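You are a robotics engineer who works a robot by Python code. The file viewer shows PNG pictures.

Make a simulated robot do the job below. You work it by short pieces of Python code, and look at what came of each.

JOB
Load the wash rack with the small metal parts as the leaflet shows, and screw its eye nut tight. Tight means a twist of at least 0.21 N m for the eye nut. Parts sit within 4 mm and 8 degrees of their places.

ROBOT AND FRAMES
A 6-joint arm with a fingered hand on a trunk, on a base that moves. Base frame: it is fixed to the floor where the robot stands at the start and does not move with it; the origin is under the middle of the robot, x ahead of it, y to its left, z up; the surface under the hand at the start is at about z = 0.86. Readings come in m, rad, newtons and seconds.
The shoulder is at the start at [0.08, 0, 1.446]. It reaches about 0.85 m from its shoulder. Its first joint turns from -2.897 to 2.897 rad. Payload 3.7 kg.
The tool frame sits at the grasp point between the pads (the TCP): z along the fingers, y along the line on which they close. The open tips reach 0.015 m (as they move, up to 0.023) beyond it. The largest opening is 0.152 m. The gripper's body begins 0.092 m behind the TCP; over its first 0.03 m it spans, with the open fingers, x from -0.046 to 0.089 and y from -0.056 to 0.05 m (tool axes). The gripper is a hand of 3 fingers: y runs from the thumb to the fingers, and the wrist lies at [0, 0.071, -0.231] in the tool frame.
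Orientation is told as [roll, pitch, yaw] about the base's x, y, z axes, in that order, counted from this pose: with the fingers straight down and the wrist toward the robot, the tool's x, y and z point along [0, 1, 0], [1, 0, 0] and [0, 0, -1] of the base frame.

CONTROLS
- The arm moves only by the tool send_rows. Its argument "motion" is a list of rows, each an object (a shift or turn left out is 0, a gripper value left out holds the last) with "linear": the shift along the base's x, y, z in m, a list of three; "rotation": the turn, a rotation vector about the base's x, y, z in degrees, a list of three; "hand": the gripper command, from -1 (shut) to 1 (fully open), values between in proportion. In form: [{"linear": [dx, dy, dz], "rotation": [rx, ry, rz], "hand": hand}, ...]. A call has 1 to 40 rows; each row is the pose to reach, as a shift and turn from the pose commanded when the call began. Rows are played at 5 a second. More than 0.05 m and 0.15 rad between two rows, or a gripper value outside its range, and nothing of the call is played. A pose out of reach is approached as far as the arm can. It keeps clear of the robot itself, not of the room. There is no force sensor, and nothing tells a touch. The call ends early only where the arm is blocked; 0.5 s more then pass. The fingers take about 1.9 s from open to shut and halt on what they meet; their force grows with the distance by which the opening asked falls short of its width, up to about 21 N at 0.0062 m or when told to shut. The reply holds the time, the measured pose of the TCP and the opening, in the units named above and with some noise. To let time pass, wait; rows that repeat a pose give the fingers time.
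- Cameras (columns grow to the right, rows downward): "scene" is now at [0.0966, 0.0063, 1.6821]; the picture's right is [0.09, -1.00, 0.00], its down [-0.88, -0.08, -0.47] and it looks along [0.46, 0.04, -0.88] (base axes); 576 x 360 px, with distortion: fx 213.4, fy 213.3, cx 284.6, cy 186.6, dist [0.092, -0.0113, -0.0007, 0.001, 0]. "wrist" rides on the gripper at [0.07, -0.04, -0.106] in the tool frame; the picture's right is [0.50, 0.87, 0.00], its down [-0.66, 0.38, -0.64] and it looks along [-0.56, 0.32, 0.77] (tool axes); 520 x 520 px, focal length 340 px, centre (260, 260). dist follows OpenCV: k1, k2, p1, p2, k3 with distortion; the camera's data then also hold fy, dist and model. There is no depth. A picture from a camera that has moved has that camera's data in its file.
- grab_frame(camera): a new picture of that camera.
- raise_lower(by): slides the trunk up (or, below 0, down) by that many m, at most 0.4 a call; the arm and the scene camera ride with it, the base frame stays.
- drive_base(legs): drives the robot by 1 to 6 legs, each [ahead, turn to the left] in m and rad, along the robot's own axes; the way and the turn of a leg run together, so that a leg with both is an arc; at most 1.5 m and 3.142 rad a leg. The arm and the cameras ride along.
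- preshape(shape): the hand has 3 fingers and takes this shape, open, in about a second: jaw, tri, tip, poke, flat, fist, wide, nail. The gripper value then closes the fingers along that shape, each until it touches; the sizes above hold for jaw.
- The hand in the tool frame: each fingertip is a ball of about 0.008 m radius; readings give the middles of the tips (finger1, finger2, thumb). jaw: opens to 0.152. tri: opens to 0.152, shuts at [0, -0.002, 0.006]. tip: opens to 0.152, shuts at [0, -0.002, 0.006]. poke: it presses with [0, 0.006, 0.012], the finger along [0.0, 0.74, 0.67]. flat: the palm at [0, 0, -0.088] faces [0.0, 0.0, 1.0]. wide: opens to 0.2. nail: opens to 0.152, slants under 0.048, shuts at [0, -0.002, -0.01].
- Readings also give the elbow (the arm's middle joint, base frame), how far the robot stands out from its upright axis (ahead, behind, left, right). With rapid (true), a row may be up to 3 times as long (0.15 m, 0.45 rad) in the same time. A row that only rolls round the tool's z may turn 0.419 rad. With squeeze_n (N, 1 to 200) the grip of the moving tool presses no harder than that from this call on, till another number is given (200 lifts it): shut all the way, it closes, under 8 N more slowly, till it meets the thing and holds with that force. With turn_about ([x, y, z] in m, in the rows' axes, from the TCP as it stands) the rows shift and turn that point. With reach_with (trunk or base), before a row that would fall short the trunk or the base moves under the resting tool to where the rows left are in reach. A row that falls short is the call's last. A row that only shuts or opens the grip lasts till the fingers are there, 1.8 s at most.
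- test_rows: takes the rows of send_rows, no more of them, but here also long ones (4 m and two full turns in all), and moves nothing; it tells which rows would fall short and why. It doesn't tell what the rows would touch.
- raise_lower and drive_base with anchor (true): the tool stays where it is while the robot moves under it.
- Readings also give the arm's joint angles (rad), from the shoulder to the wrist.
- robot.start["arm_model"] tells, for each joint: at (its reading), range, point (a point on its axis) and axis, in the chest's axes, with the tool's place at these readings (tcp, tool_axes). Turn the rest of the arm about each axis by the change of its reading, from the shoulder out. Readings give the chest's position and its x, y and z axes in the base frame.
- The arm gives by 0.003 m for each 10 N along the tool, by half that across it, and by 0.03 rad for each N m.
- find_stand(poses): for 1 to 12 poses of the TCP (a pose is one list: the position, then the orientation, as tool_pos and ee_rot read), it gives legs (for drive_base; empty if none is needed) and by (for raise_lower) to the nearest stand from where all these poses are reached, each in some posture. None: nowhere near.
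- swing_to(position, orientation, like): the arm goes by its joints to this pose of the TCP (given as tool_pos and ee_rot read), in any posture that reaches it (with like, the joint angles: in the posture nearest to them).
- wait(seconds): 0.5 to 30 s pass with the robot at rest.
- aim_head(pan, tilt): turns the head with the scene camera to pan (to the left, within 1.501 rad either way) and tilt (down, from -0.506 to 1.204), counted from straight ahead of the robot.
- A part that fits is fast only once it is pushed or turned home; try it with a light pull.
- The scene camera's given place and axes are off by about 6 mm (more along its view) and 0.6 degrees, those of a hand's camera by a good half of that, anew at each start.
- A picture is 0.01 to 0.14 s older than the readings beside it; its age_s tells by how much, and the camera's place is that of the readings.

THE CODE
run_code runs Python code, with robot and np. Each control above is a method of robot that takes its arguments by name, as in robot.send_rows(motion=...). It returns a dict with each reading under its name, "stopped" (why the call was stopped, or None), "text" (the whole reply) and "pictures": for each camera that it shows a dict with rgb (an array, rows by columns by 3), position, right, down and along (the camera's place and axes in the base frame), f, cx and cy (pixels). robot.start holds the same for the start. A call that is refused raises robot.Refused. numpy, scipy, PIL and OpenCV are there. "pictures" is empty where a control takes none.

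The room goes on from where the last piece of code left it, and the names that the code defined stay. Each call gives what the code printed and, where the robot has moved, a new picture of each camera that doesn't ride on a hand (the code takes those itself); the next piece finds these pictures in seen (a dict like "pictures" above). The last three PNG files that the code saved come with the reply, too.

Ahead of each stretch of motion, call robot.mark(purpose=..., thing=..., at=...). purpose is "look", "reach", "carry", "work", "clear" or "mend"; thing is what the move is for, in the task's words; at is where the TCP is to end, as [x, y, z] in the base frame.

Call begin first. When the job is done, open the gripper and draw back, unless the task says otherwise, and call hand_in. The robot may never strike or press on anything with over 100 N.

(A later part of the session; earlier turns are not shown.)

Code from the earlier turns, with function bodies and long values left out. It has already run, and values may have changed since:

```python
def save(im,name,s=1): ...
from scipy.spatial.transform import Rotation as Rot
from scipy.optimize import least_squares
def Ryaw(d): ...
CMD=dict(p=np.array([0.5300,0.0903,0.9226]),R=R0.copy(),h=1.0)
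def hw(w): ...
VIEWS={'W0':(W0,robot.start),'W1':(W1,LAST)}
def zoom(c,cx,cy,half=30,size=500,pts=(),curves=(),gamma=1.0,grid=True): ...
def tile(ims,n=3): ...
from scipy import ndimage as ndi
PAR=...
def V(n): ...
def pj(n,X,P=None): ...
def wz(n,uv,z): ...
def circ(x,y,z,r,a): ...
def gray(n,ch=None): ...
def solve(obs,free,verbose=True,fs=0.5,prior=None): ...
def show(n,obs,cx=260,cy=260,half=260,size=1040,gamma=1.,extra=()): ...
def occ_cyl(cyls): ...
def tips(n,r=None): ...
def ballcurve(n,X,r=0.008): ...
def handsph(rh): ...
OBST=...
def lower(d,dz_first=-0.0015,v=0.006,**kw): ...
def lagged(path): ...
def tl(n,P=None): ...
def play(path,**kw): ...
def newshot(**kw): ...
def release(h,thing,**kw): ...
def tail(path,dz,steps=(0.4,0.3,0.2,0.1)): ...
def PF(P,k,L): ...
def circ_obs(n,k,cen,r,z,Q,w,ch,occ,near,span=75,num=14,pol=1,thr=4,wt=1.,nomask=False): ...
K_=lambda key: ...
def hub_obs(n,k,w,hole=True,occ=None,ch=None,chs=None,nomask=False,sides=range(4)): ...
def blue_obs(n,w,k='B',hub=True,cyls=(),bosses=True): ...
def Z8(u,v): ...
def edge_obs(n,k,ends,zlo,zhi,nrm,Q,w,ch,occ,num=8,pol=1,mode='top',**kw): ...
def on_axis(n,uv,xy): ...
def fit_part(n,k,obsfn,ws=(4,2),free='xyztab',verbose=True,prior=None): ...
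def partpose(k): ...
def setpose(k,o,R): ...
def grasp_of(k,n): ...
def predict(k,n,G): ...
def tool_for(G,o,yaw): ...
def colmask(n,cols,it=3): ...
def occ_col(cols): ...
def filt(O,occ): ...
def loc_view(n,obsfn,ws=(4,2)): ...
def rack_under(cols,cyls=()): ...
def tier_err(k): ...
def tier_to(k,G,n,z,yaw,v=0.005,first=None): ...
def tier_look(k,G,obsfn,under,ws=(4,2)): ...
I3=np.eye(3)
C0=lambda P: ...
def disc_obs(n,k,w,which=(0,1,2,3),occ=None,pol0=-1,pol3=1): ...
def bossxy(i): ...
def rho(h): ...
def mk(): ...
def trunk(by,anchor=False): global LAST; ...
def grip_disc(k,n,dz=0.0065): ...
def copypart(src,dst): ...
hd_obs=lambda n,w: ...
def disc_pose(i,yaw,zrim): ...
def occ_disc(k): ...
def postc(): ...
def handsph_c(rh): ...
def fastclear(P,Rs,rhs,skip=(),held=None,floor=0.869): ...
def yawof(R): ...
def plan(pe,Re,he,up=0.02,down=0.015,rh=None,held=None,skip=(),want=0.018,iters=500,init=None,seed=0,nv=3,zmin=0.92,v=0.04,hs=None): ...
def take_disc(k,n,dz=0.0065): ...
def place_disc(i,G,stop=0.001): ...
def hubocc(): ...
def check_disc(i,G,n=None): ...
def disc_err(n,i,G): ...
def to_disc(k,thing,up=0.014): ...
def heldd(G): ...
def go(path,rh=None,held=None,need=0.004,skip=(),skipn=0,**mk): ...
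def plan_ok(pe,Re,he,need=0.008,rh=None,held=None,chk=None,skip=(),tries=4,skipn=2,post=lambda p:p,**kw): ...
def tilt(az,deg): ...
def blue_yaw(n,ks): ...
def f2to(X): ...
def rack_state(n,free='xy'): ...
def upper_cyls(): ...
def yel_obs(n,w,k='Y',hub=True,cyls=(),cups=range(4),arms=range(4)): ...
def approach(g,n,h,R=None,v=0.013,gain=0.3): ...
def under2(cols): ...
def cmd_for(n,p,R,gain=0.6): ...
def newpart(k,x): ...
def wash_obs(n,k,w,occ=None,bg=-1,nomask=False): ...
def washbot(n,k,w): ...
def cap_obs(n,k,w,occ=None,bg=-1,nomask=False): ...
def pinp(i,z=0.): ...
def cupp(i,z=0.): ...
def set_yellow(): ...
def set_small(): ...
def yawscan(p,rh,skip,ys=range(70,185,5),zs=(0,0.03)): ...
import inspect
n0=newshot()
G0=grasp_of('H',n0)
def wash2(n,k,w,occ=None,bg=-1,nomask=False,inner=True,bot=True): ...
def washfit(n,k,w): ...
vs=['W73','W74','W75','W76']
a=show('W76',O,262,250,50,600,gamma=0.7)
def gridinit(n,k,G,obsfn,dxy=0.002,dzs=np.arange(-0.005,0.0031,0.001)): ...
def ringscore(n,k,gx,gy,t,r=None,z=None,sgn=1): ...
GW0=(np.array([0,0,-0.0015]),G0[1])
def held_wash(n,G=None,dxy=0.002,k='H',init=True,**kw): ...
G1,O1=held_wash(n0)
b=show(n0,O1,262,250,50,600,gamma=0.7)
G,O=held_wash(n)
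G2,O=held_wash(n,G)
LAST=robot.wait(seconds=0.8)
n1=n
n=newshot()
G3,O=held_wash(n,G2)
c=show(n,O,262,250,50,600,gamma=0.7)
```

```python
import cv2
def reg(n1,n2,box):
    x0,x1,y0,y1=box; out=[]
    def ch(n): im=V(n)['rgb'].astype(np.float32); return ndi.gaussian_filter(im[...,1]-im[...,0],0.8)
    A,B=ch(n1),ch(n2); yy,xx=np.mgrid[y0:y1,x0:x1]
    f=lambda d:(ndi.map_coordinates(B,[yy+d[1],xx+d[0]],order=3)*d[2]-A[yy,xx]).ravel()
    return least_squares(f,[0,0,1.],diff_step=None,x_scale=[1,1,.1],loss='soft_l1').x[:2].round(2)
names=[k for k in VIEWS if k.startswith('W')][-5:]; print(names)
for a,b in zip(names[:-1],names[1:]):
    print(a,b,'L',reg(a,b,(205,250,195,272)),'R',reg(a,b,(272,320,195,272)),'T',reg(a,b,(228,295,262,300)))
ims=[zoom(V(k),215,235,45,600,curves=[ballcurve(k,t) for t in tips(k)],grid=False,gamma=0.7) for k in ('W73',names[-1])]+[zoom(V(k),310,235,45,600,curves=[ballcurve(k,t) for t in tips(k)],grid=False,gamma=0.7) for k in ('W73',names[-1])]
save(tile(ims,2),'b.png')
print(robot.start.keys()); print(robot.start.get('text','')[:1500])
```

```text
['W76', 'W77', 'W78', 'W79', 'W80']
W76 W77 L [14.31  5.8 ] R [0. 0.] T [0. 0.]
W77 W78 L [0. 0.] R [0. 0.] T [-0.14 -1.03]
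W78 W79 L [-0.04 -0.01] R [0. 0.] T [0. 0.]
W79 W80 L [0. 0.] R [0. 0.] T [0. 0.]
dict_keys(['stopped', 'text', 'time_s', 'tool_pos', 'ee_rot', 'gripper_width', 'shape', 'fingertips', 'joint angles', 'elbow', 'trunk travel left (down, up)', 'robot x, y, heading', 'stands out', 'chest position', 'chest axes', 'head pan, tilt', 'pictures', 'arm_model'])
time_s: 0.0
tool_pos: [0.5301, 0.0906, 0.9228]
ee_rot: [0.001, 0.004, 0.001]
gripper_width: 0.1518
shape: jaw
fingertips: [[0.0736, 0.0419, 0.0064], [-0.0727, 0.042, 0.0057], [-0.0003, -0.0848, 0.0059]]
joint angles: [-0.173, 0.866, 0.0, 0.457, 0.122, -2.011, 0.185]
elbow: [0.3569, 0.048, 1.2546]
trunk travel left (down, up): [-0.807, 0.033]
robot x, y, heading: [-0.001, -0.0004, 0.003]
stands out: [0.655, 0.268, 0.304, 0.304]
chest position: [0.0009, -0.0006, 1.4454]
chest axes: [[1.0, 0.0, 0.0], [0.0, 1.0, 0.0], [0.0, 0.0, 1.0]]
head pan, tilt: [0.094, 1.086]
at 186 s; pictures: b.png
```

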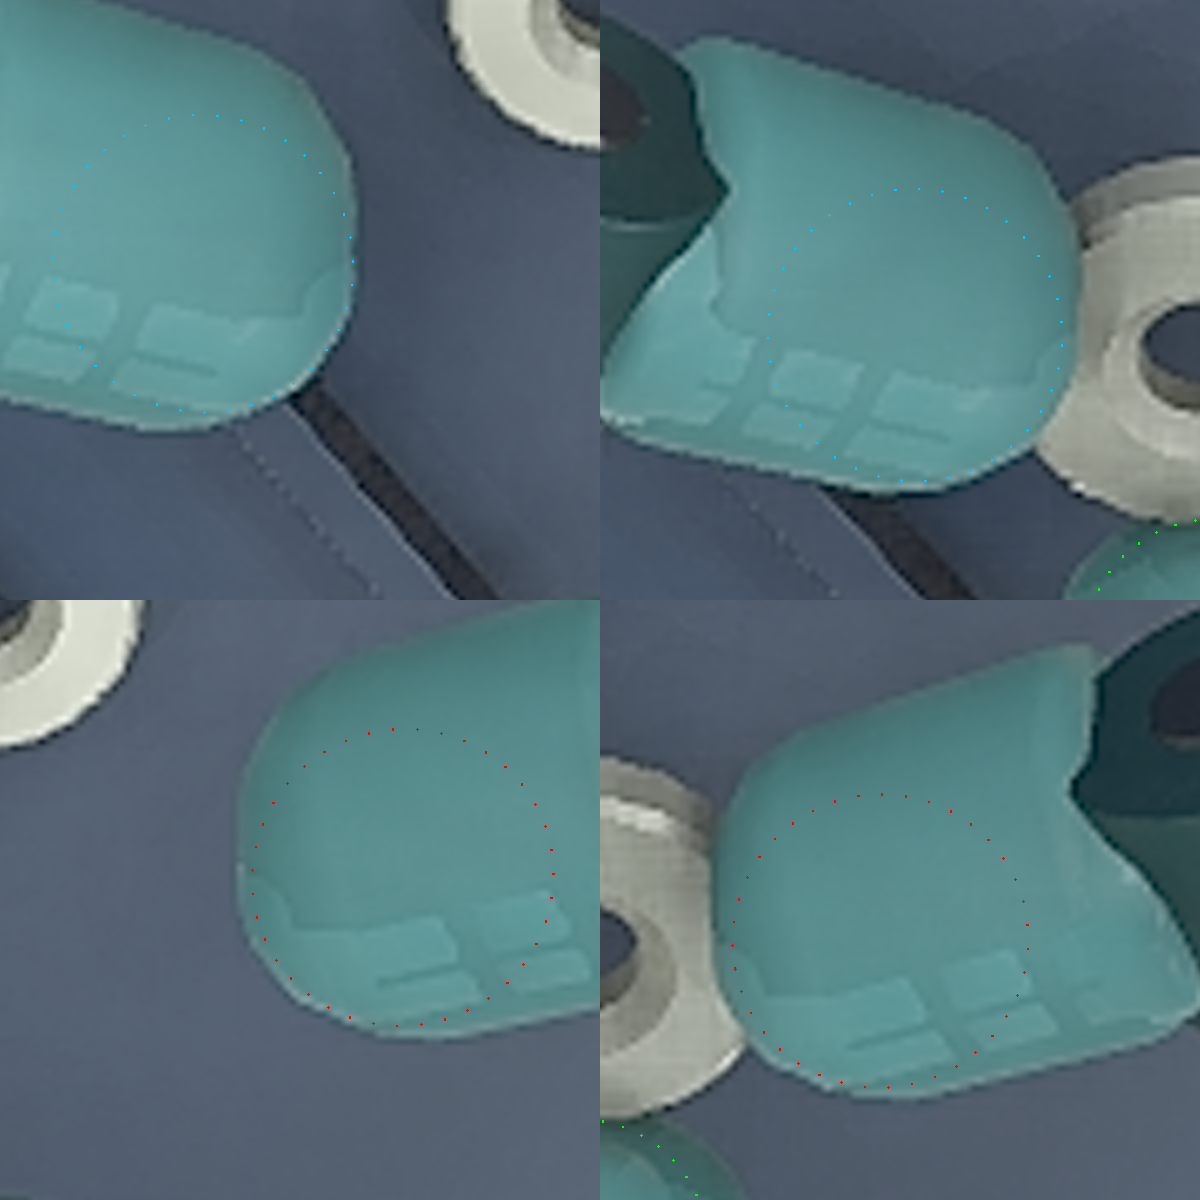

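```python
def reg(n1,n2,box,rng=4):
    x0,x1,y0,y1=box
    def ch(n): im=V(n)['rgb'].astype(float); return ndi.gaussian_filter(np.clip(im[...,1]-im[...,0],18,38),0.8)
    A,B=ch(n1),ch(n2); yy,xx=np.mgrid[y0:y1,x0:x1]; c=np.zeros(2)
    for st in (0.5,0.1,0.03):
        g=[c+st*np.array([i,j]) for i in range(-8,9) for j in range(-8,9)]
        c=min(g,key=lambda d:np.abs(ndi.map_coordinates(B,[yy+d[1],xx+d[0]],order=1)-A[yy,xx]).sum())
    return c.round(2)
for a,b in zip(names[1:-1],names[2:]):
    print(a,b,'L',reg(a,b,(205,250,195,272)),'R',reg(a,b,(272,320,195,272)),'T',reg(a,b,(228,295,262,300)))
# image shift per mm of inward / upward motion of each tip
p,R=tl('W80'); T=tips('W80'); c=T.mean(0)
for t in T:
    u=(c-t); u[2]=0; u/=np.linalg.norm(u); print(pj('W80',[t])[0].round(1),'in',(pj('W80',[t+u*1e-3])-pj('W80',[t]))[0].round(2),'up',(pj('W80',[t+[0,0,1e-3]])-pj('W80',[t]))[0].round(2))
```

```text
W77 W78 L [0.33 1.44] R [-5.04  2.65] T [-0.73 -2.6 ]
W78 W79 L [-0.07  0.  ] R [0.44 0.13] T [ 0.1  -0.17]
W79 W80 L [ 0.33 -0.47] R [-0.36 -0.87] T [-0.03 -1.23]
[306.9 241.2] in [-2.54  1.01] up [0.31 1.68]
[262.  287.1] in [ 0.   -1.71] up [0.03 1.72]
[217.4 240.3] in [2.53 1.  ] up [-0.24  1.67]
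at 186 s; pictures: none, as the robot has not moved
```

```python
def fingmove(a,b):
    T=tips(b); c=T.mean(0); out=[]
    for t,box in zip(T,[(272,320,195,272),(228,295,262,300),(205,250,195,272)]):
        d=reg(a,b,box); u=(c-t); u[2]=0; u/=np.linalg.norm(u); J=np.c_[(pj(b,[t+u*1e-3])-pj(b,[t]))[0],(pj(b,[t+[0,0,1e-3]])-pj(b,[t]))[0]]
        out.append((d,np.linalg.lstsq(np.r_[J,[[0.2,0]]],np.r_[d,0],rcond=None)[0].round(2)))
    return out
LAST=robot.wait(seconds=1.5); n1=n; n=newshot(); print(LAST['fingertips'],LAST['gripper_width'],LAST['time_s'])
G4,O=held_wash(n,G3); c=show(n,O,262,250,50,600,gamma=0.7); print(fingmove(n1,n))
save(tile([zoom(V(n1),262,250,50,600,gamma=0.7),c],2),'b.png')
```

```text
[[0.015, 0.0093, -0.0099], [-0.0138, 0.0079, -0.0102], [0.0003, -0.0184, -0.0114]] 0.0196 187.4
init [28.8842  0.      0.      0.    ]
n 53 med|r| 0.11 out 0.0 Hx=0.4153(0.3) Hy=-0.2529(0.5) Hz=0.8960(0.7) Ha=0.0509(18.1) Hb=-0.0559(21.9)
in hand mm [ 0.5 -1.3  1. ] tilt [ 2.9 -3.2] tips above bottom [10.9 11.3 12.3]
[(array([-0.3 , -0.73]), array([ 0.06, -0.48])), (array([0.1 , 0.23]), array([0.1 , 0.23])), (array([0.73, 0.23]), array([ 0.29, -0.04]))]
at 187 s; pictures: scene, b.png
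```

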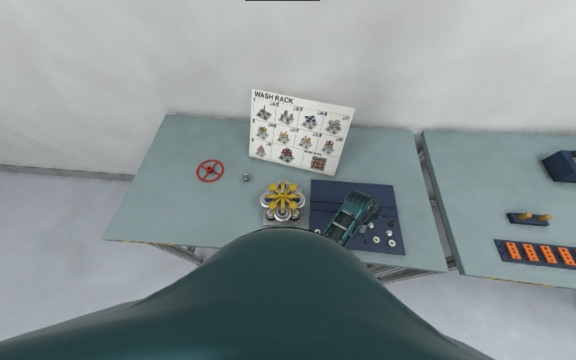

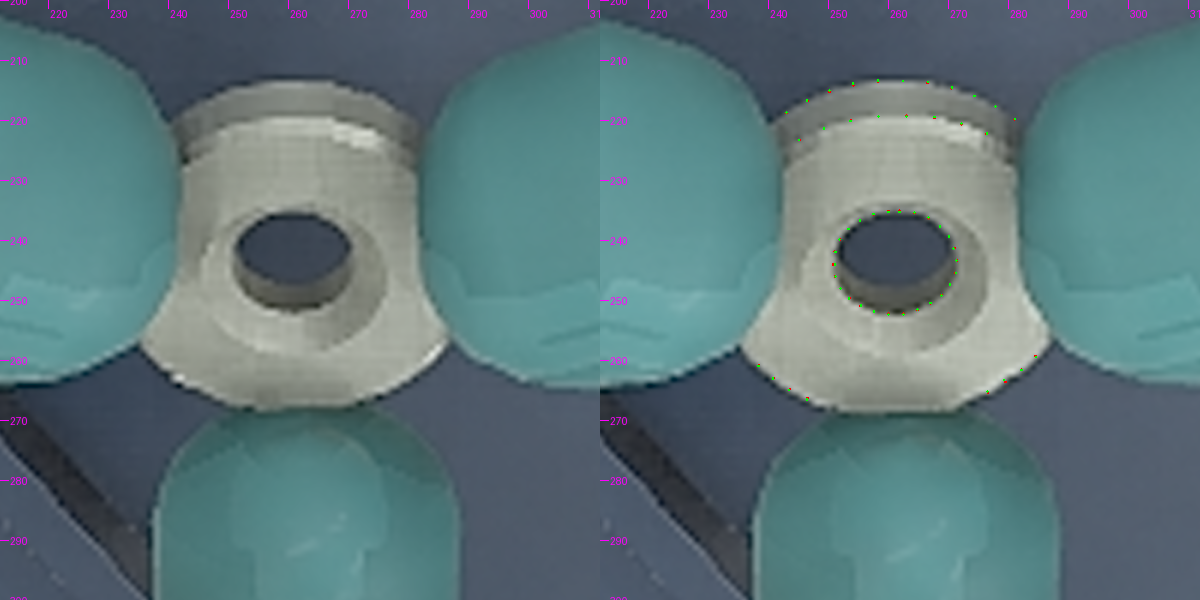

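```python
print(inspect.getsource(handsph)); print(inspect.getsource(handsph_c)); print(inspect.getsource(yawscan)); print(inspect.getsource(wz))
def inplane(n,uv,az,off):
    p,R=tl(n); a=wz(n,[uv],0.9)[0] if np.ndim(wz(n,[uv],0.9))>1 else wz(n,[uv],0.9); b=wz(n,[uv],0.8); b=b[0] if np.ndim(b)>1 else b
    A=R.T@(a-p); B=R.T@(b-p); u=np.array([np.cos(az),np.sin(az),0]); nn=np.array([-u[1],u[0],0]); 
    if nn@np.array([0.07,-0.04,0])<0: nn=-nn
    t=(off-A@nn)/((B-A)@nn); X=A+t*(B-A); return round(X@u,4),round(X[2],4)
for off in (0.008,0.010):
    for nm,uv,az in [('Ldip',(142.5,194),-np.pi/2),('Lpip',(31,223.5),-np.pi/2),('Rdip',(383.5,195),np.pi/6),('Rpip',(498.5,223.5),np.pi/6)]:
        print(off,nm,inplane('W73',uv,az,off))
save(V(n)['rgb'],'a.png',2)
```

```text
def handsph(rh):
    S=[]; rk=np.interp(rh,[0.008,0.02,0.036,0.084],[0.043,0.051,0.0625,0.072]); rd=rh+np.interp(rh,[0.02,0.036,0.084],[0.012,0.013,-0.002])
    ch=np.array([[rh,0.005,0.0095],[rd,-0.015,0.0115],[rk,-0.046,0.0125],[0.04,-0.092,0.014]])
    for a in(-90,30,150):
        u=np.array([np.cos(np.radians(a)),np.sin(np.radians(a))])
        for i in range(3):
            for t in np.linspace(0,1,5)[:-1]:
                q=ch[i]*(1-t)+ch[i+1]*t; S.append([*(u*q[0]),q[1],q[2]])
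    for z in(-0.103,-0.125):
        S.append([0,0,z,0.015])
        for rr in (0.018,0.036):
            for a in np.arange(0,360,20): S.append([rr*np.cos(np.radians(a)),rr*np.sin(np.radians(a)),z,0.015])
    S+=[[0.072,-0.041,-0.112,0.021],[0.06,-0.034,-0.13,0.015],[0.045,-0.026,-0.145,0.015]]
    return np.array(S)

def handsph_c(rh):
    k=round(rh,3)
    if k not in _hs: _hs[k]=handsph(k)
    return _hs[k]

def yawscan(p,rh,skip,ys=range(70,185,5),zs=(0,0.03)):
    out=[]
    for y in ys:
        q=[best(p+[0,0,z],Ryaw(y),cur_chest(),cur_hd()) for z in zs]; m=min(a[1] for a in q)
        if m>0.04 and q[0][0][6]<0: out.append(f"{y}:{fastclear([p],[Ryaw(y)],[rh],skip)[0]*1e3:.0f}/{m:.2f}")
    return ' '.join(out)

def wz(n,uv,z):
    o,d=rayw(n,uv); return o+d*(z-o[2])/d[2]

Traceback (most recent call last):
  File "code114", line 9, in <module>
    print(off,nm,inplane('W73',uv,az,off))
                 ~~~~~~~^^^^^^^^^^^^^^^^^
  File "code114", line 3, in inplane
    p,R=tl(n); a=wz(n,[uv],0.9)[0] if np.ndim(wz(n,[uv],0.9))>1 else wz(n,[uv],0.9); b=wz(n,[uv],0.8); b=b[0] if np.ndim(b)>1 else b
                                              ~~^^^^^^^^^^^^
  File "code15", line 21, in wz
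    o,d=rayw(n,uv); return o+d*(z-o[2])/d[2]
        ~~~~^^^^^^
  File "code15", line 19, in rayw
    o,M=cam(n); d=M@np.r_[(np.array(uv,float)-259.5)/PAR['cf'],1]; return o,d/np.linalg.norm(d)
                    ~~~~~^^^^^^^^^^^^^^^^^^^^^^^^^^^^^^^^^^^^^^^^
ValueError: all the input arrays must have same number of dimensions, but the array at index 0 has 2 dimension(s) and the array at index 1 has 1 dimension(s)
at 187 s; pictures: none, as the robot has not moved
```

```python
def inplane(n,uv,az,off):
    p,R=tl(n); a=wz(n,uv,0.9); b=wz(n,uv,0.8)
    A=R.T@(a-p); B=R.T@(b-p); u=np.array([np.cos(az),np.sin(az),0]); nn=np.array([-u[1],u[0],0]); 
    if nn@np.array([0.07,-0.04,0])<0: nn=-nn
    t=(off-A@nn)/((B-A)@nn); X=A+t*(B-A); return round(X@u,4),round(X[2],4)
for off in (0.008,0.010):
    for nm,uv,az in [('Ldip',(142.5,194),-np.pi/2),('Lpip',(31,223.5),-np.pi/2),('Rdip',(383.5,195),np.pi/6),('Rpip',(498.5,223.5),np.pi/6)]:
        print(off,nm,inplane('W73',uv,az,off))
save(V(n)['rgb'],'a.png',2)
```

```text
0.008 Ldip (np.float64(0.0485), np.float64(-0.0158))
0.008 Lpip (np.float64(0.0667), np.float64(-0.0454))
0.008 Rdip (np.float64(0.0477), np.float64(-0.0163))
0.008 Rpip (np.float64(0.066), np.float64(-0.0457))
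0.01 Ldip (np.float64(0.0483), np.float64(-0.0188))
0.01 Lpip (np.float64(0.066), np.float64(-0.0475))
0.01 Rdip (np.float64(0.0474), np.float64(-0.0192))
0.01 Rpip (np.float64(0.0653), np.float64(-0.0477))
at 187 s; pictures: a.png
```

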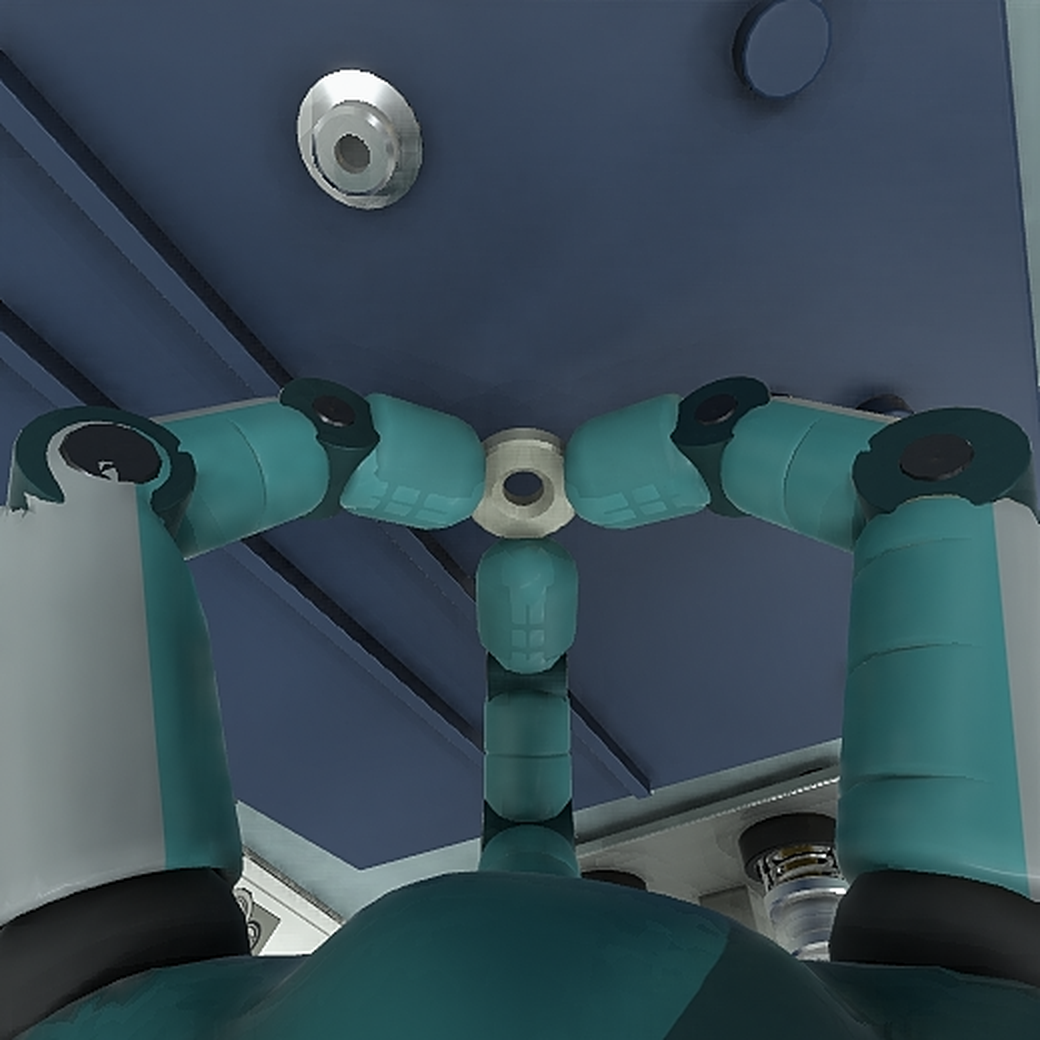

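```python
NAIL=[True]; _hsn={}
handsph_j=handsph_c
def handsph_n(rh):
    S=[]; rk=np.interp(rh,[0.008,0.0254,0.034],[0.056,0.066,0.071])
    ch=np.array([[rh,-0.0102,0.0092],[rh+0.0226,-0.0175,0.0115],[rk,-0.046,0.0125],[0.04,-0.092,0.014]])
    for a in(-90,30,150):
        u=np.array([np.cos(np.radians(a)),np.sin(np.radians(a))])
        for i in range(3):
            for t in np.linspace(0,1,5)[:-1]:
                q=ch[i]*(1-t)+ch[i+1]*t; S.append([*(u*q[0]),q[1],q[2]])
    return np.vstack([S,handsph(0.02)[36:]])
def handsph_c(rh):
    if not NAIL[0]: return handsph_j(rh)
    k=round(rh,3)
    if k not in _hsn: _hsn[k]=handsph_n(k)
    return _hsn[k]
print(OBST.keys()); print(OBST['yel'][0], [v for k,v in OBST.items() if 'post' in k])
for i in range(4):
    print('pin',i,yawscan(pinp(i,0.0065+0.005),0.024,(),ys=range(70,215,5),zs=(0,0.03)))
for k in ('A1','A2','A3','C0','C1','C2','C3'):
    print(k,yawscan(np.array([PAR[k+'x'],PAR[k+'y'],0.867]),0.0255,(k,'A0'),ys=range(40,185,5),zs=(0,0.04)))
```

```text
dict_keys(['post', 'v0', 'v1', 'v2', 'v3', 'nut', 'blue', 'P0', 'P1', 'P2', 'P3', 'yel', 'A0', 'A1', 'A2', 'A3', 'C0', 'C1', 'C2', 'C3', 'peg', 'rails'])
(0.46432247221565426, 0.04566377734693101, 0.017, 0.9581899381820883, 0.9866899381820883) [[(0.46432247221565426, 0.04566377734693101, 0.018, 0.86, 0.925), (0.46432247221565426, 0.04566377734693101, 0.0087, 0.92, 1.003), (0.46432247221565426, 0.04566377734693101, 0.0045, 1.0, 1.02)]]
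pin 0 90:7/0.06 95:3/0.10 100:-1/0.14 105:-5/0.19 110:-9/0.23 115:-11/0.28 120:-13/0.32 125:-16/0.37 130:-14/0.41 135:-11/0.45 140:-9/0.49 145:-6/0.53 150:-2/0.54 155:2/0.46 160:6/0.37 165:7/0.28 170:6/0.18 175:6/0.09
pin 1 110:-9/0.06 115:-5/0.11 120:-2/0.16 125:2/0.21 130:6/0.25 135:7/0.30 140:6/0.34 145:6/0.39 150:6/0.43 155:6/0.47 160:6/0.51 165:6/0.43 170:6/0.34 175:7/0.25 180:6/0.16 185:2/0.06
pin 2 110:6/0.07 115:6/0.12 120:6/0.17 125:6/0.22 130:6/0.26 135:6/0.31 140:6/0.36 145:6/0.40 150:6/0.44 155:2/0.45 160:-2/0.37 165:-6/0.28 170:-10/0.19 175:-11/0.10
pin 3 95:6/0.09 100:6/0.13 105:6/0.18 110:6/0.23 115:6/0.27 120:6/0.32 125:2/0.36 130:-2/0.41 135:-6/0.45 140:-9/0.49 145:-11/0.47 150:-14/0.38 155:-16/0.29 160:-14/0.20 165:-11/0.11
A1 40:-4/0.34 45:-4/0.39 50:-4/0.43 55:-3/0.48 60:-2/0.53 65:-2/0.58 70:-4/0.63 75:-4/0.67 80:-4/0.72 85:-4/0.77 90:-4/0.76 95:-3/0.66 100:-1/0.56 105:1/0.45 110:0/0.34 115:-2/0.22 120:-3/0.10
A2 40:-1/0.23 45:-4/0.31 50:-7/0.38 55:-8/0.45 60:-8/0.50 65:-9/0.55 70:-8/0.59 75:-8/0.63 80:-7/0.67 85:-4/0.70 90:-1/0.68 95:2/0.58 100:4/0.47 105:6/0.35 110:8/0.23 115:5/0.11
A3 60:-6/0.08 65:-7/0.13 70:-7/0.18 75:-7/0.23 80:-7/0.28 85:-6/0.34 90:-3/0.39 95:0/0.45 100:4/0.51 105:6/0.56 110:9/0.62 115:11/0.67 120:14/0.69 125:17/0.67 130:19/0.57 135:19/0.46 140:17/0.35 145:14/0.23 150:12/0.10
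C0 40:-4/0.16 45:-4/0.26 50:-4/0.34 55:-4/0.41 60:-4/0.47 65:-4/0.52 70:-4/0.57 75:-4/0.61 80:-4/0.65 85:-3/0.69 90:-3/0.72 95:-2/0.75 100:-1/0.71 105:1/0.61 110:3/0.50 115:1/0.39 120:-1/0.27 125:-3/0.15
C1 55:-2/0.09 60:-3/0.22 65:-3/0.30 70:-2/0.37 75:-1/0.43 80:2/0.48 85:3/0.52 90:1/0.56 95:-2/0.59 100:-4/0.57 105:-6/0.46 110:-7/0.34 115:-7/0.22 120:-7/0.09
C2 40:8/0.12 45:7/0.16 50:5/0.21 55:3/0.26 60:1/0.31 65:-0/0.36 70:-2/0.41 75:-4/0.46 80:-5/0.51 85:-5/0.57 90:-5/0.62 95:-5/0.67 100:-5/0.72 105:-5/0.71 110:-5/0.61 115:-5/0.51 120:-4/0.41 125:-2/0.29 130:-1/0.18 135:1/0.05
C3 50:6/0.07 55:9/0.12 60:11/0.17 65:8/0.22 70:5/0.27 75:3/0.33 80:1/0.38 85:1/0.44 90:1/0.49 95:2/0.55 100:3/0.61 105:0/0.66 110:-2/0.71 115:-4/0.69 120:-5/0.59 125:-5/0.49 130:-5/0.38 135:-5/0.26 140:-5/0.14
at 187 s; pictures: none, as the robot has not moved
```

```python
GW=G4; OBST.pop('A0',None)
def seatz(): return PAR['Yz']+0.0065
def tcp_for(G,o,yaw):
    R=Ryaw(yaw); return np.array(o)-R@G[0],R
RC=CMD['R']@Ryaw(120).T   # standing rotation offset of the command
print(np.degrees(Rot.from_matrix(RC).as_rotvec()))
pe,Re=tcp_for(GW,pinp(3,0.0188+0.007),112); Re=RC@Re
HW=np.array([[0,0,-0.002,0.006]]+[[0.009*np.cos(a),0.009*np.sin(a),-0.002,0.004] for a in np.arange(6)*np.pi/3])
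path=plan_ok(pe+[0,0,0.005],Re,-1.0,need=0.008,rh=0.019,held=HW,chk=HW,up=0.02,down=0.012,v=0.03,post=lambda p:tail(p,0.005,(0.5,0.3,0.2)))
print(len(path)); print(np.array([p for p,R,h in path]).round(3))
f=lambda pp:fastclear(*zip(*[(p,R,0.019) for p,R,h in pp]),held=HW); print((f(path)*1e3).round(0),(f(lagged(path))*1e3).round(0))
```

```text
[ 0.   0.  -0.2]
cost 0.451 via [[0.431, -0.168, 0.979, 116.055], [0.45, -0.103, 1.008, 115.785], [0.455, -0.073, 1.014, 115.752]]
score 1.0
17
[[ 0.413 -0.251  0.905]
 [ 0.413 -0.251  0.922]
 [ 0.415 -0.241  0.937]
 [ 0.42  -0.219  0.953]
 [ 0.425 -0.194  0.966]
 [ 0.431 -0.168  0.979]
 [ 0.438 -0.144  0.992]
 [ 0.446 -0.118  1.003]
 [ 0.452 -0.091  1.011]
 [ 0.457 -0.064  1.013]
 [ 0.464 -0.037  1.011]
 [ 0.469 -0.018  1.006]
 [ 0.47  -0.012  0.997]
 [ 0.47  -0.012  0.99 ]
 [ 0.47  -0.012  0.987]
 [ 0.47  -0.012  0.986]
 [ 0.47  -0.012  0.985]]
[ 39.  53.  64.  78. 194. 100.  83.  68.  53.  44.  33.  25.  16.   9.   6.   5.   4.] [ 37.  46.  57.  69.  83. 195.  94.  78.  61.  48.  39.  30.  21.  13.   9.   7.   5.   4.   4.]
at 187 s; pictures: none, as the robot has not moved
```

```python
go(path,0.019,HW,need=0.003,purpose='carry',thing='washer',at=pinp(3,0.011).tolist())
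n=newshot(fn='a.png'); print(LAST['fingertips'],LAST['gripper_width'])
def yel_under(n,w):
    oc=occ_cyl([(PAR['Hx'],PAR['Hy'],0.0135,PAR['Hz']-0.001,PAR['Hz']+0.007)])
    return filt(yel_obs(n,min(w,4),cyls=postc()),oc)
predict('H',n,GW)
O1=loc_view(n,yel_under)
GW2,O2=held_wash(n,GW,bg=0)
print('washer - pin mm',((partpose('H')[0]-pinp(3,0.0188))*1e3).round(1))
save(tile([show(n,O1+O2,260,260,200,800),show(n,O1+O2,262,240,60,800)],2),'b.png')
```

```text
rows 17 min margin 0.23 max dq 0.09
clear [39, 53, 64, 78, 194, 100, 83, 68, 53, 44, 33, 25, 16, 9, 6, 5, 4] lag min 4.0
t=191.3 stop=None pos=[0.4714, -0.0133, 0.9834] rot=[-0.2, 0.1, 112.1] w=0.0182 q=[-0.143, 0.232, 0.0, 1.724, -0.681, -1.714, -1.997] chest=[0.0011, -0.0002, 1.473] err_mm [ 1.3 -1.1 -1.6]
   fused [ 0.4718 -0.0125  0.9841] err [ 1.7 -0.3 -0.9] rot [ 0.11 -0.21  0.3 ]
[[0.015, 0.0093, -0.0099], [-0.0141, 0.0083, -0.01], [0.0001, -0.0181, -0.0097]] 0.0182
W82 n 110 med 0.13 corr [ 0.2  0.6  0.7  0.3 -0.  -0.2] true-cmd [ 1.9  0.3 -0.1]
init [ 6.2629 -0.0015 -0.002   0.002 ]
n 38 med|r| 0.18 out 0.16 Hx=0.4722(0.4) Hy=-0.0130(0.5) Hz=0.9825(0.8) Ha=0.0199(23.3) Hb=-0.0238(23.4)
in hand mm [ 0.2 -1.   2.4] tilt [ 1.1 -1.4] tips above bottom [12.2 12.4 12. ]
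washer - pin mm [2.1 0.7 5.5]
at 191 s; pictures: scene, a.png, b.png
```

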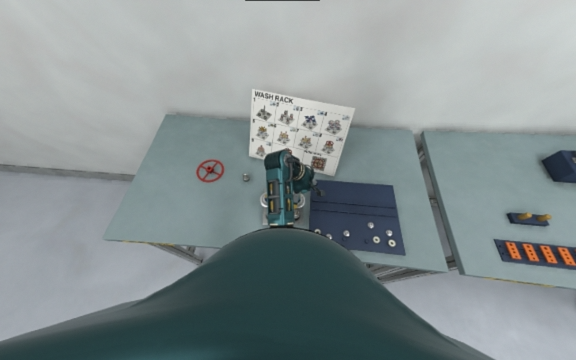

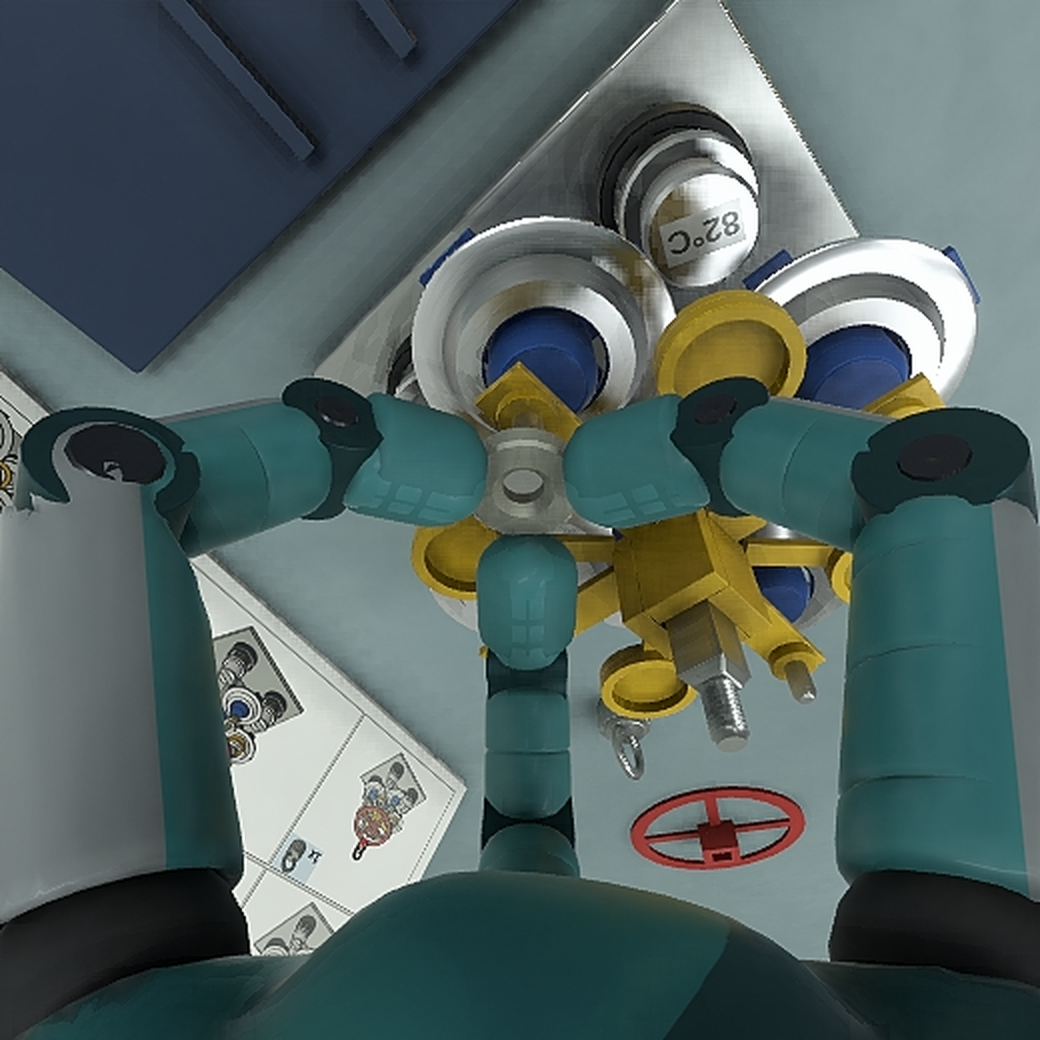

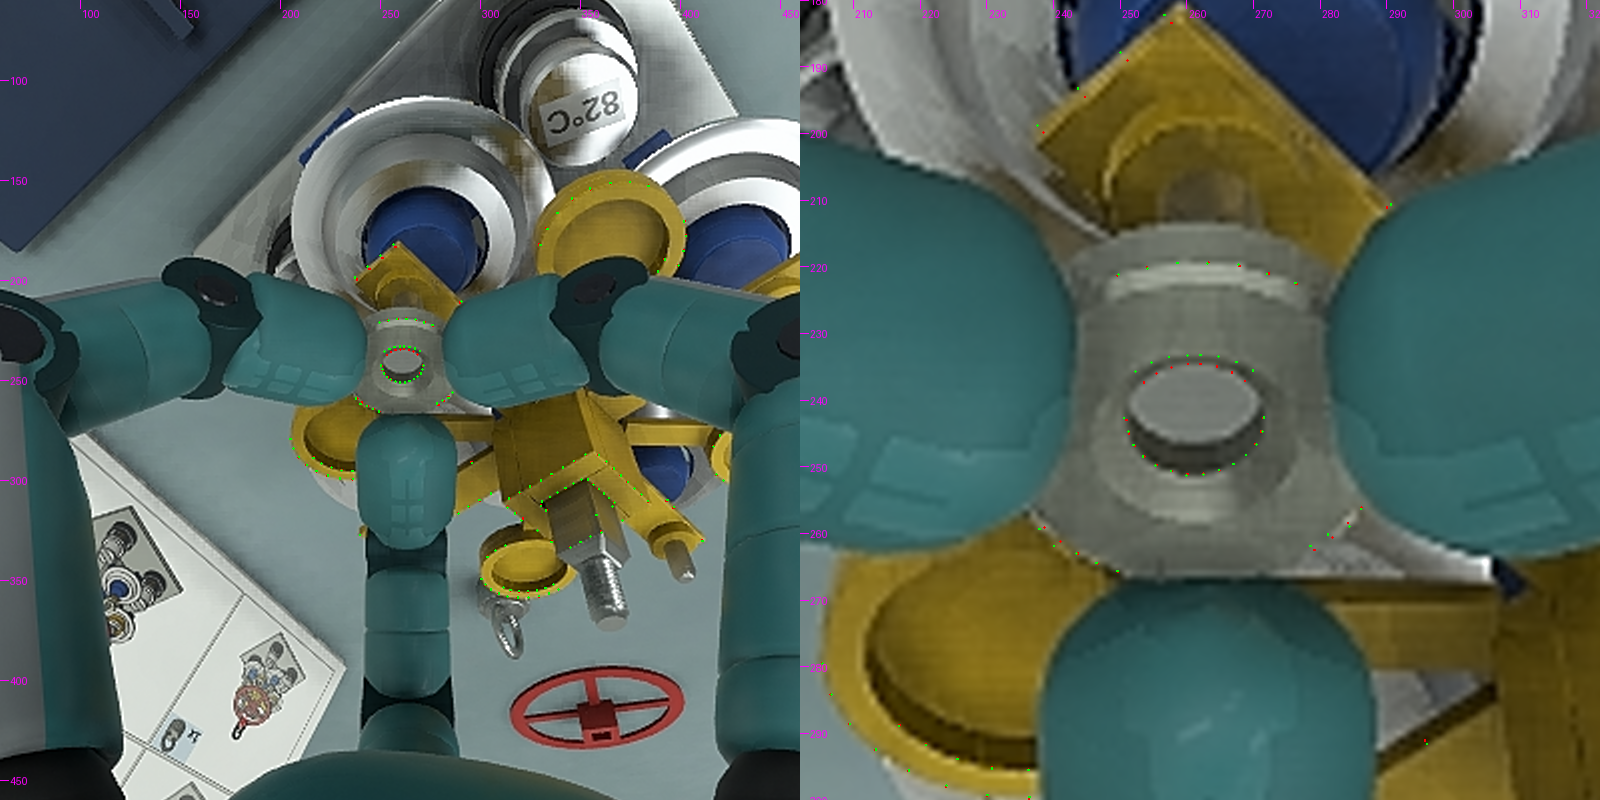

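```python
def wash_look(i,G,z=0.0188,bg=0):
    n=newshot(); predict('H',n,G); O1=loc_view(n,yel_under); G2,O2=held_wash(n,G,bg=bg,init=False)
    d=partpose('H')[0]-pinp(i,z); print('washer - pin mm',(d*1e3).round(1),'w',LAST['gripper_width'])
    t=np.linspace(0,2*np.pi,40); c=pinp(i)
    ex=[pj(n,circ(c[0],c[1],c[2]+zz,r,t)) for zz,r in((0.0065,0.0035),(0.0065,0.0075),(0.0188,0.0025))]
    save(tile([show(n,O1+O2,260,260,200,700),show(n,O1+O2,262,235,50,700,extra=ex)],2),'b.png'); return n,G2,d
lower([-0.0016,-0.0005,-0.003],dz_first=-0.0012,v=0.001)
n,GW3,d=wash_look(3,GW2)
```

```text
t=192.4 stop=None pos=[0.47, -0.0137, 0.9823] rot=[-0.2, 0.1, 112.1] w=0.019 q=[-0.143, 0.223, 0.0, 1.726, -0.681, -1.709, -1.993] chest=[0.0012, -0.0002, 1.473] err_mm [ 1.5 -1.   0.3]
   fused [ 0.4697 -0.0134  0.9824] err [ 1.2 -0.7  0.4] rot [ 0.07 -0.24  0.27]
W83 n 108 med 0.2 corr [-0.2  0.8  0.2  0.2  0.1  0.1] true-cmd [1.  0.1 0.6]
n 39 med|r| 0.1 out 0.1 Hx=0.4697(0.4) Hy=-0.0136(0.5) Hz=0.9805(0.8) Ha=0.0349(20.2) Hb=-0.0103(21.4)
in hand mm [ 0.3 -1.   2. ] tilt [ 2.  -0.6] tips above bottom [11.9 12.1 11.8]
washer - pin mm [-0.5  0.   3.6] w 0.019
at 192 s; pictures: scene, b.png
```

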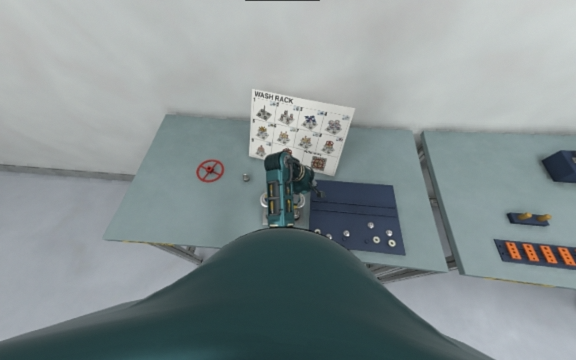

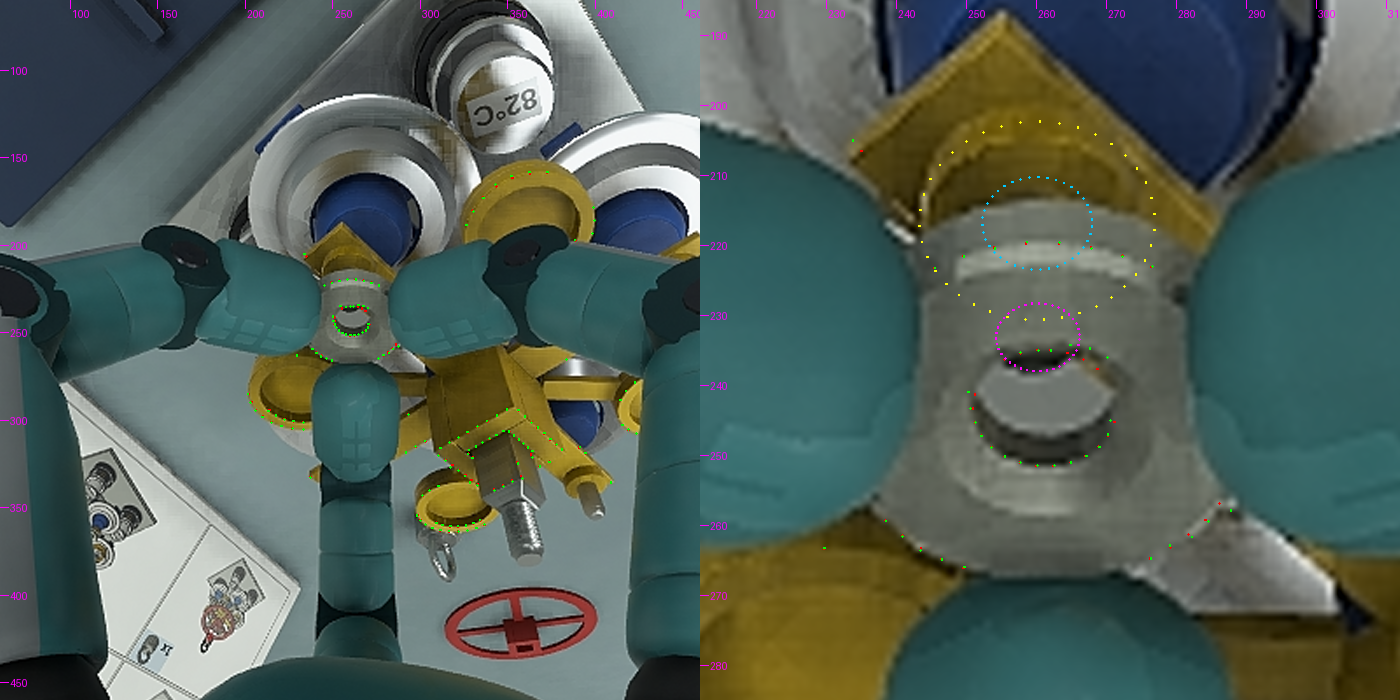

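```python
p=CMD['p'].copy(); R=CMD['R']
play([(p+[0.0002,0,-z],R,-1.0) for z in (0.002,0.004,0.006,0.0085,0.011,0.0128)])
n,GW4,d=wash_look(3,GW3,z=0.0065)
```

```text
t=194.1 stop=None pos=[0.4716, -0.0127, 0.968] rot=[-0.2, 0.1, 112.1] w=0.0185 q=[-0.143, 0.216, 0.0, 1.684, -0.677, -1.672, -1.962] chest=[0.0011, -0.0002, 1.473] err_mm [ 2.9 -0.  -1.2]
   fused [ 0.4705 -0.0128  0.9685] err [ 1.8 -0.1 -0.7] rot [ 0.1  -0.2   0.29]
W84 n 108 med 0.14 corr [-0.4  0.8  0.3  0.1 -0.  -0. ] true-cmd [ 1.4  0.6 -0.4]
n 39 med|r| 0.29 out 0.21 Hx=0.4701(0.4) Hy=-0.0130(0.5) Hz=0.9668(0.7) Ha=0.0442(21.9) Hb=-0.0002(23.7)
in hand mm [ 0.4 -0.9  2. ] tilt [ 2.5 -0. ] tips above bottom [11.8 12.  11.7]
washer - pin mm [-0.1  0.6  2.2] w 0.0185
at 194 s; pictures: scene, b.png
```

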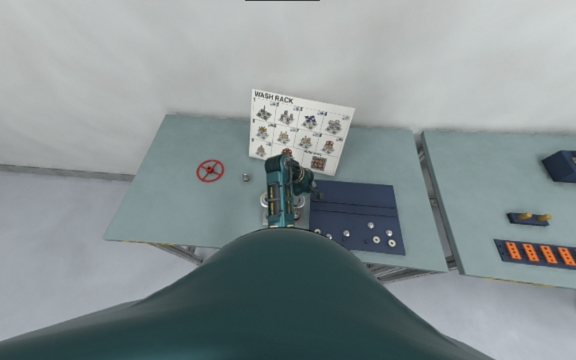

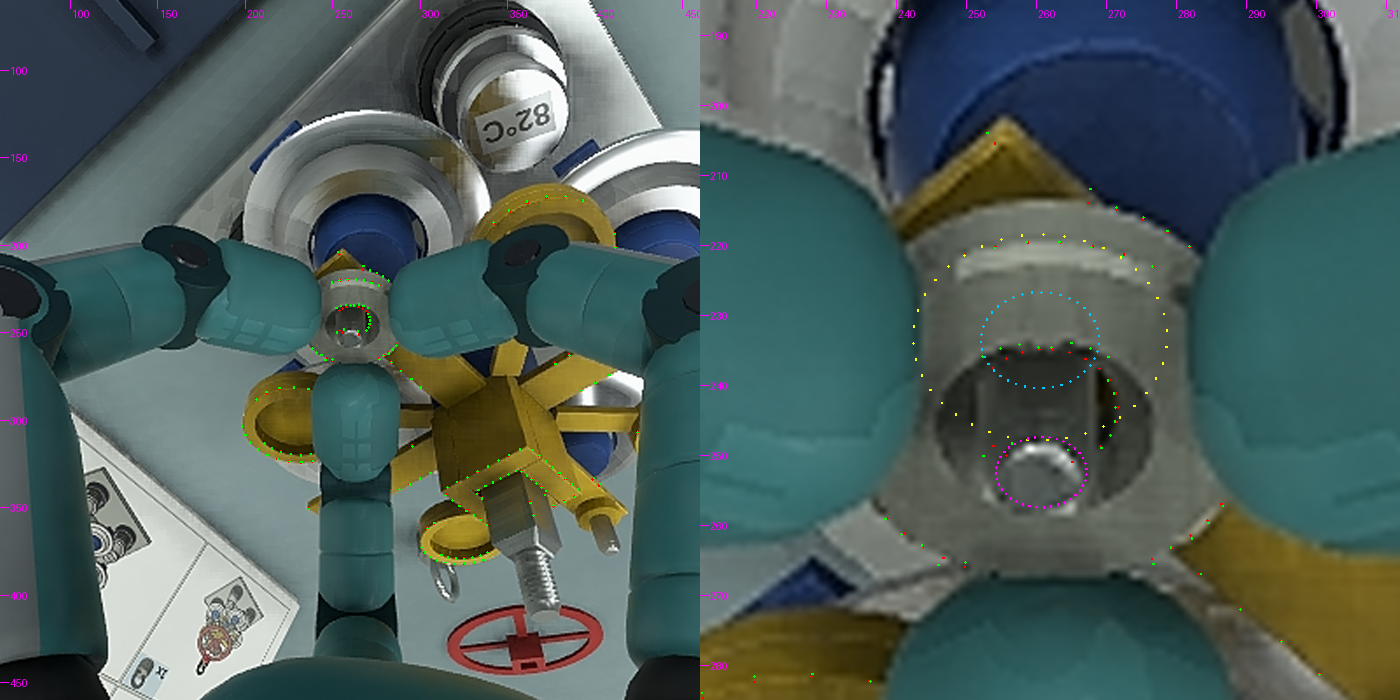

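```python
HO=hw(0.034)
release(HO,'washer')
n=newshot(); print(LAST['fingertips'],LAST['gripper_width'])
def seated_wash(n,i,k):
    newpart(k,pinp(i,0.0065)); copypart(k,'H'); O1=loc_view(n,yel_under)
    O=fit_part(n,k,lambda n,w:wash2(n,k,w,bg=0,inner=False),ws=(4,2),free='xyzab',prior={k+'x':(PAR[k+'x'],0.0006),k+'y':(PAR[k+'y'],0.0006),k+'a':(0,.05),k+'b':(0,.05)})
    print('seat err mm',((partpose(k)[0]-pinp(i,0.0065))*1e3).round(1)); OBST[k]=[(*pinp(i)[:2],0.012,PAR['Yz']+0.006,PAR['Yz']+0.0125)]
    return O1+O
O=seated_wash(n,3,'S3')
save(tile([show(n,O,260,260,200,700),show(n,O,262,235,50,700)],2),'b.png')
S=seen['scene']; save(zoom(S,360,225,50,1000,gamma=0.8),'a.png')
```

```text
t=195.4 stop=None pos=[0.4717, -0.0127, 0.9682] rot=[-0.2, 0.1, 112.1] w=0.0331 q=[-0.145, 0.216, 0.0, 1.684, -0.677, -1.672, -1.962] chest=[0.001, -0.0002, 1.473] err_mm [ 3. -0. -1.]
   fused [ 0.4706 -0.0127  0.9686] err [ 1.8  0.  -0.5] rot [ 0.1  -0.21  0.33]
[[0.0224, 0.0125, -0.01], [-0.0216, 0.0134, -0.01], [0.0005, -0.0246, -0.01]] 0.0331
W85 n 116 med 0.14 corr [-0.3  0.6  0.4  0.2 -0.1  0.1] true-cmd [ 1.6  0.7 -0.2]
n 39 med|r| 0.12 out 0.03 S3x=0.4700(0.3) S3y=-0.0137(0.4) S3z=0.9661(0.6) S3a=-0.0014(14.9) S3b=0.0023(15.9)
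seat err mm [-0.2 -0.   1.4]
at 195 s; pictures: scene, b.png, a.png
```

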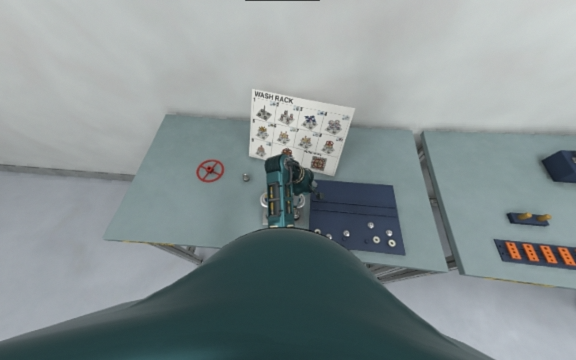

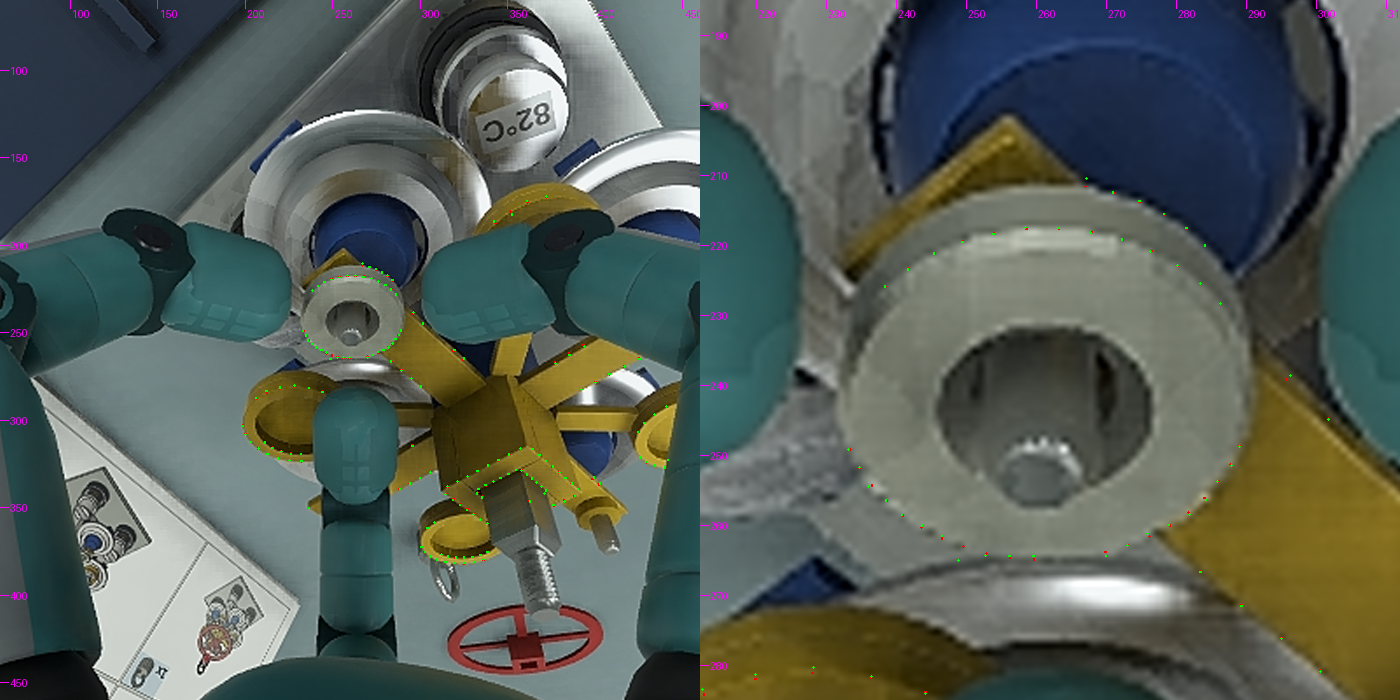

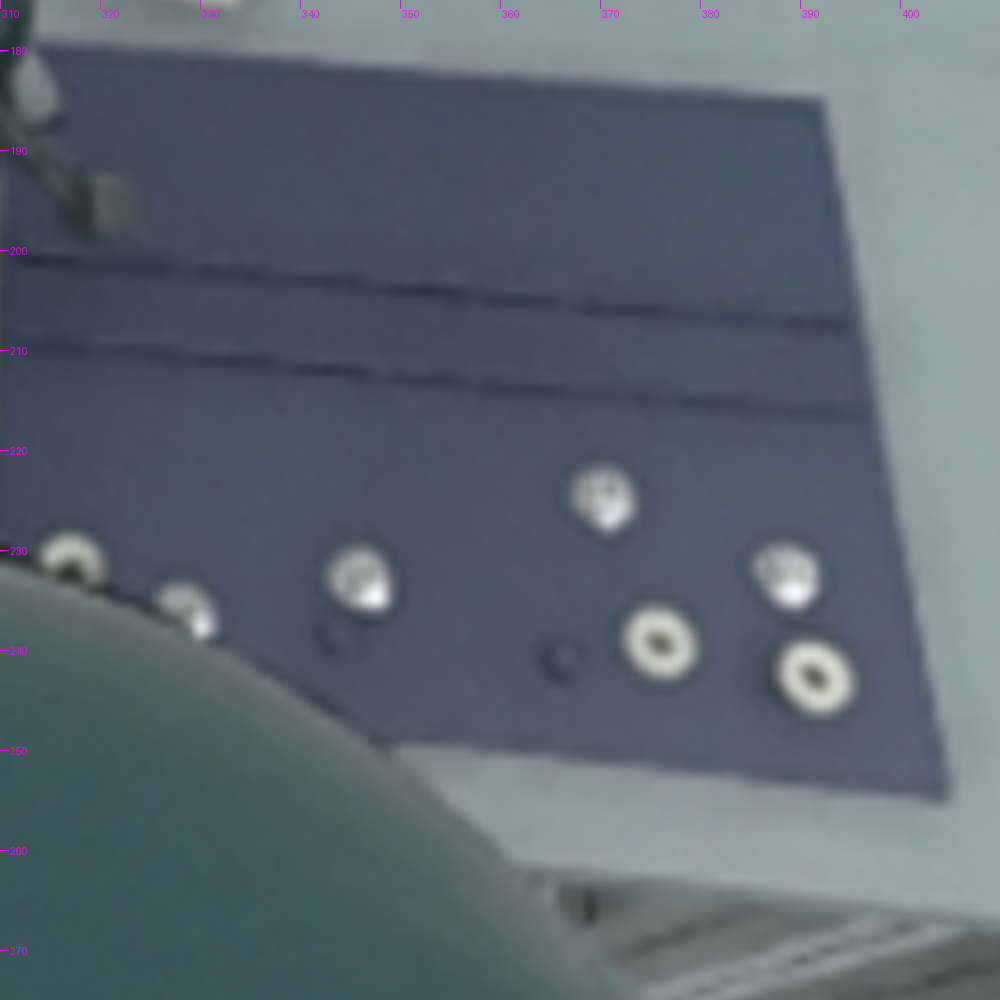

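```python
def reach_small(k,yaw,thing,h=HO,z=0.893,up=0.022,play_it=True,need=0.004,skip0=(),rh=None):
    rh=rh or (0.008+(h+1)*0.038)
    pe=np.array([PAR[k+'x'],PAR[k+'y'],z]); Re=RC@Ryaw(yaw)
    path=plan_ok(pe+[0,0,0.006],Re,h,need=0.008,rh=rh,up=up,down=0.012,v=0.04,skip=skip0,post=lambda p:tail(p,0.006,(0.6,0.4)))
    if play_it: return go(path,rh,None,need=need,skipn=2,skip=skip0,purpose='reach',thing=thing,at=[pe[0],pe[1],0.867])
    return path
ok=reach_small('A3',130,'washer')
n=newshot(fn='a.png')
```

```text
cost 0.335 via [[0.444, -0.034, 1.001, 119.11], [0.422, -0.056, 0.994, 124.164], [0.395, -0.08, 0.974, 126.288]]
score 9.3
rows 13 min margin 0.27 max dq 0.13
clear [10, 19, 19, 17, 24, 30, 26, 30, 35, 33, 27, 23, 21] lag min 17.4
t=198.2 stop=None pos=[0.3636, -0.1079, 0.8928] rot=[-0.2, 0.1, 130.1] w=0.0331 q=[0.22, -0.162, 0.0, 1.836, -0.443, -1.124, -2.409] chest=[0.0011, -0.0002, 1.473] err_mm [ 2.7 -1.6 -0.2]
   fused [ 0.3641 -0.1075  0.8926] err [ 3.2 -1.2 -0.4] rot [ 0.19 -0.22  0.28]
at 198 s; pictures: scene, a.png
```

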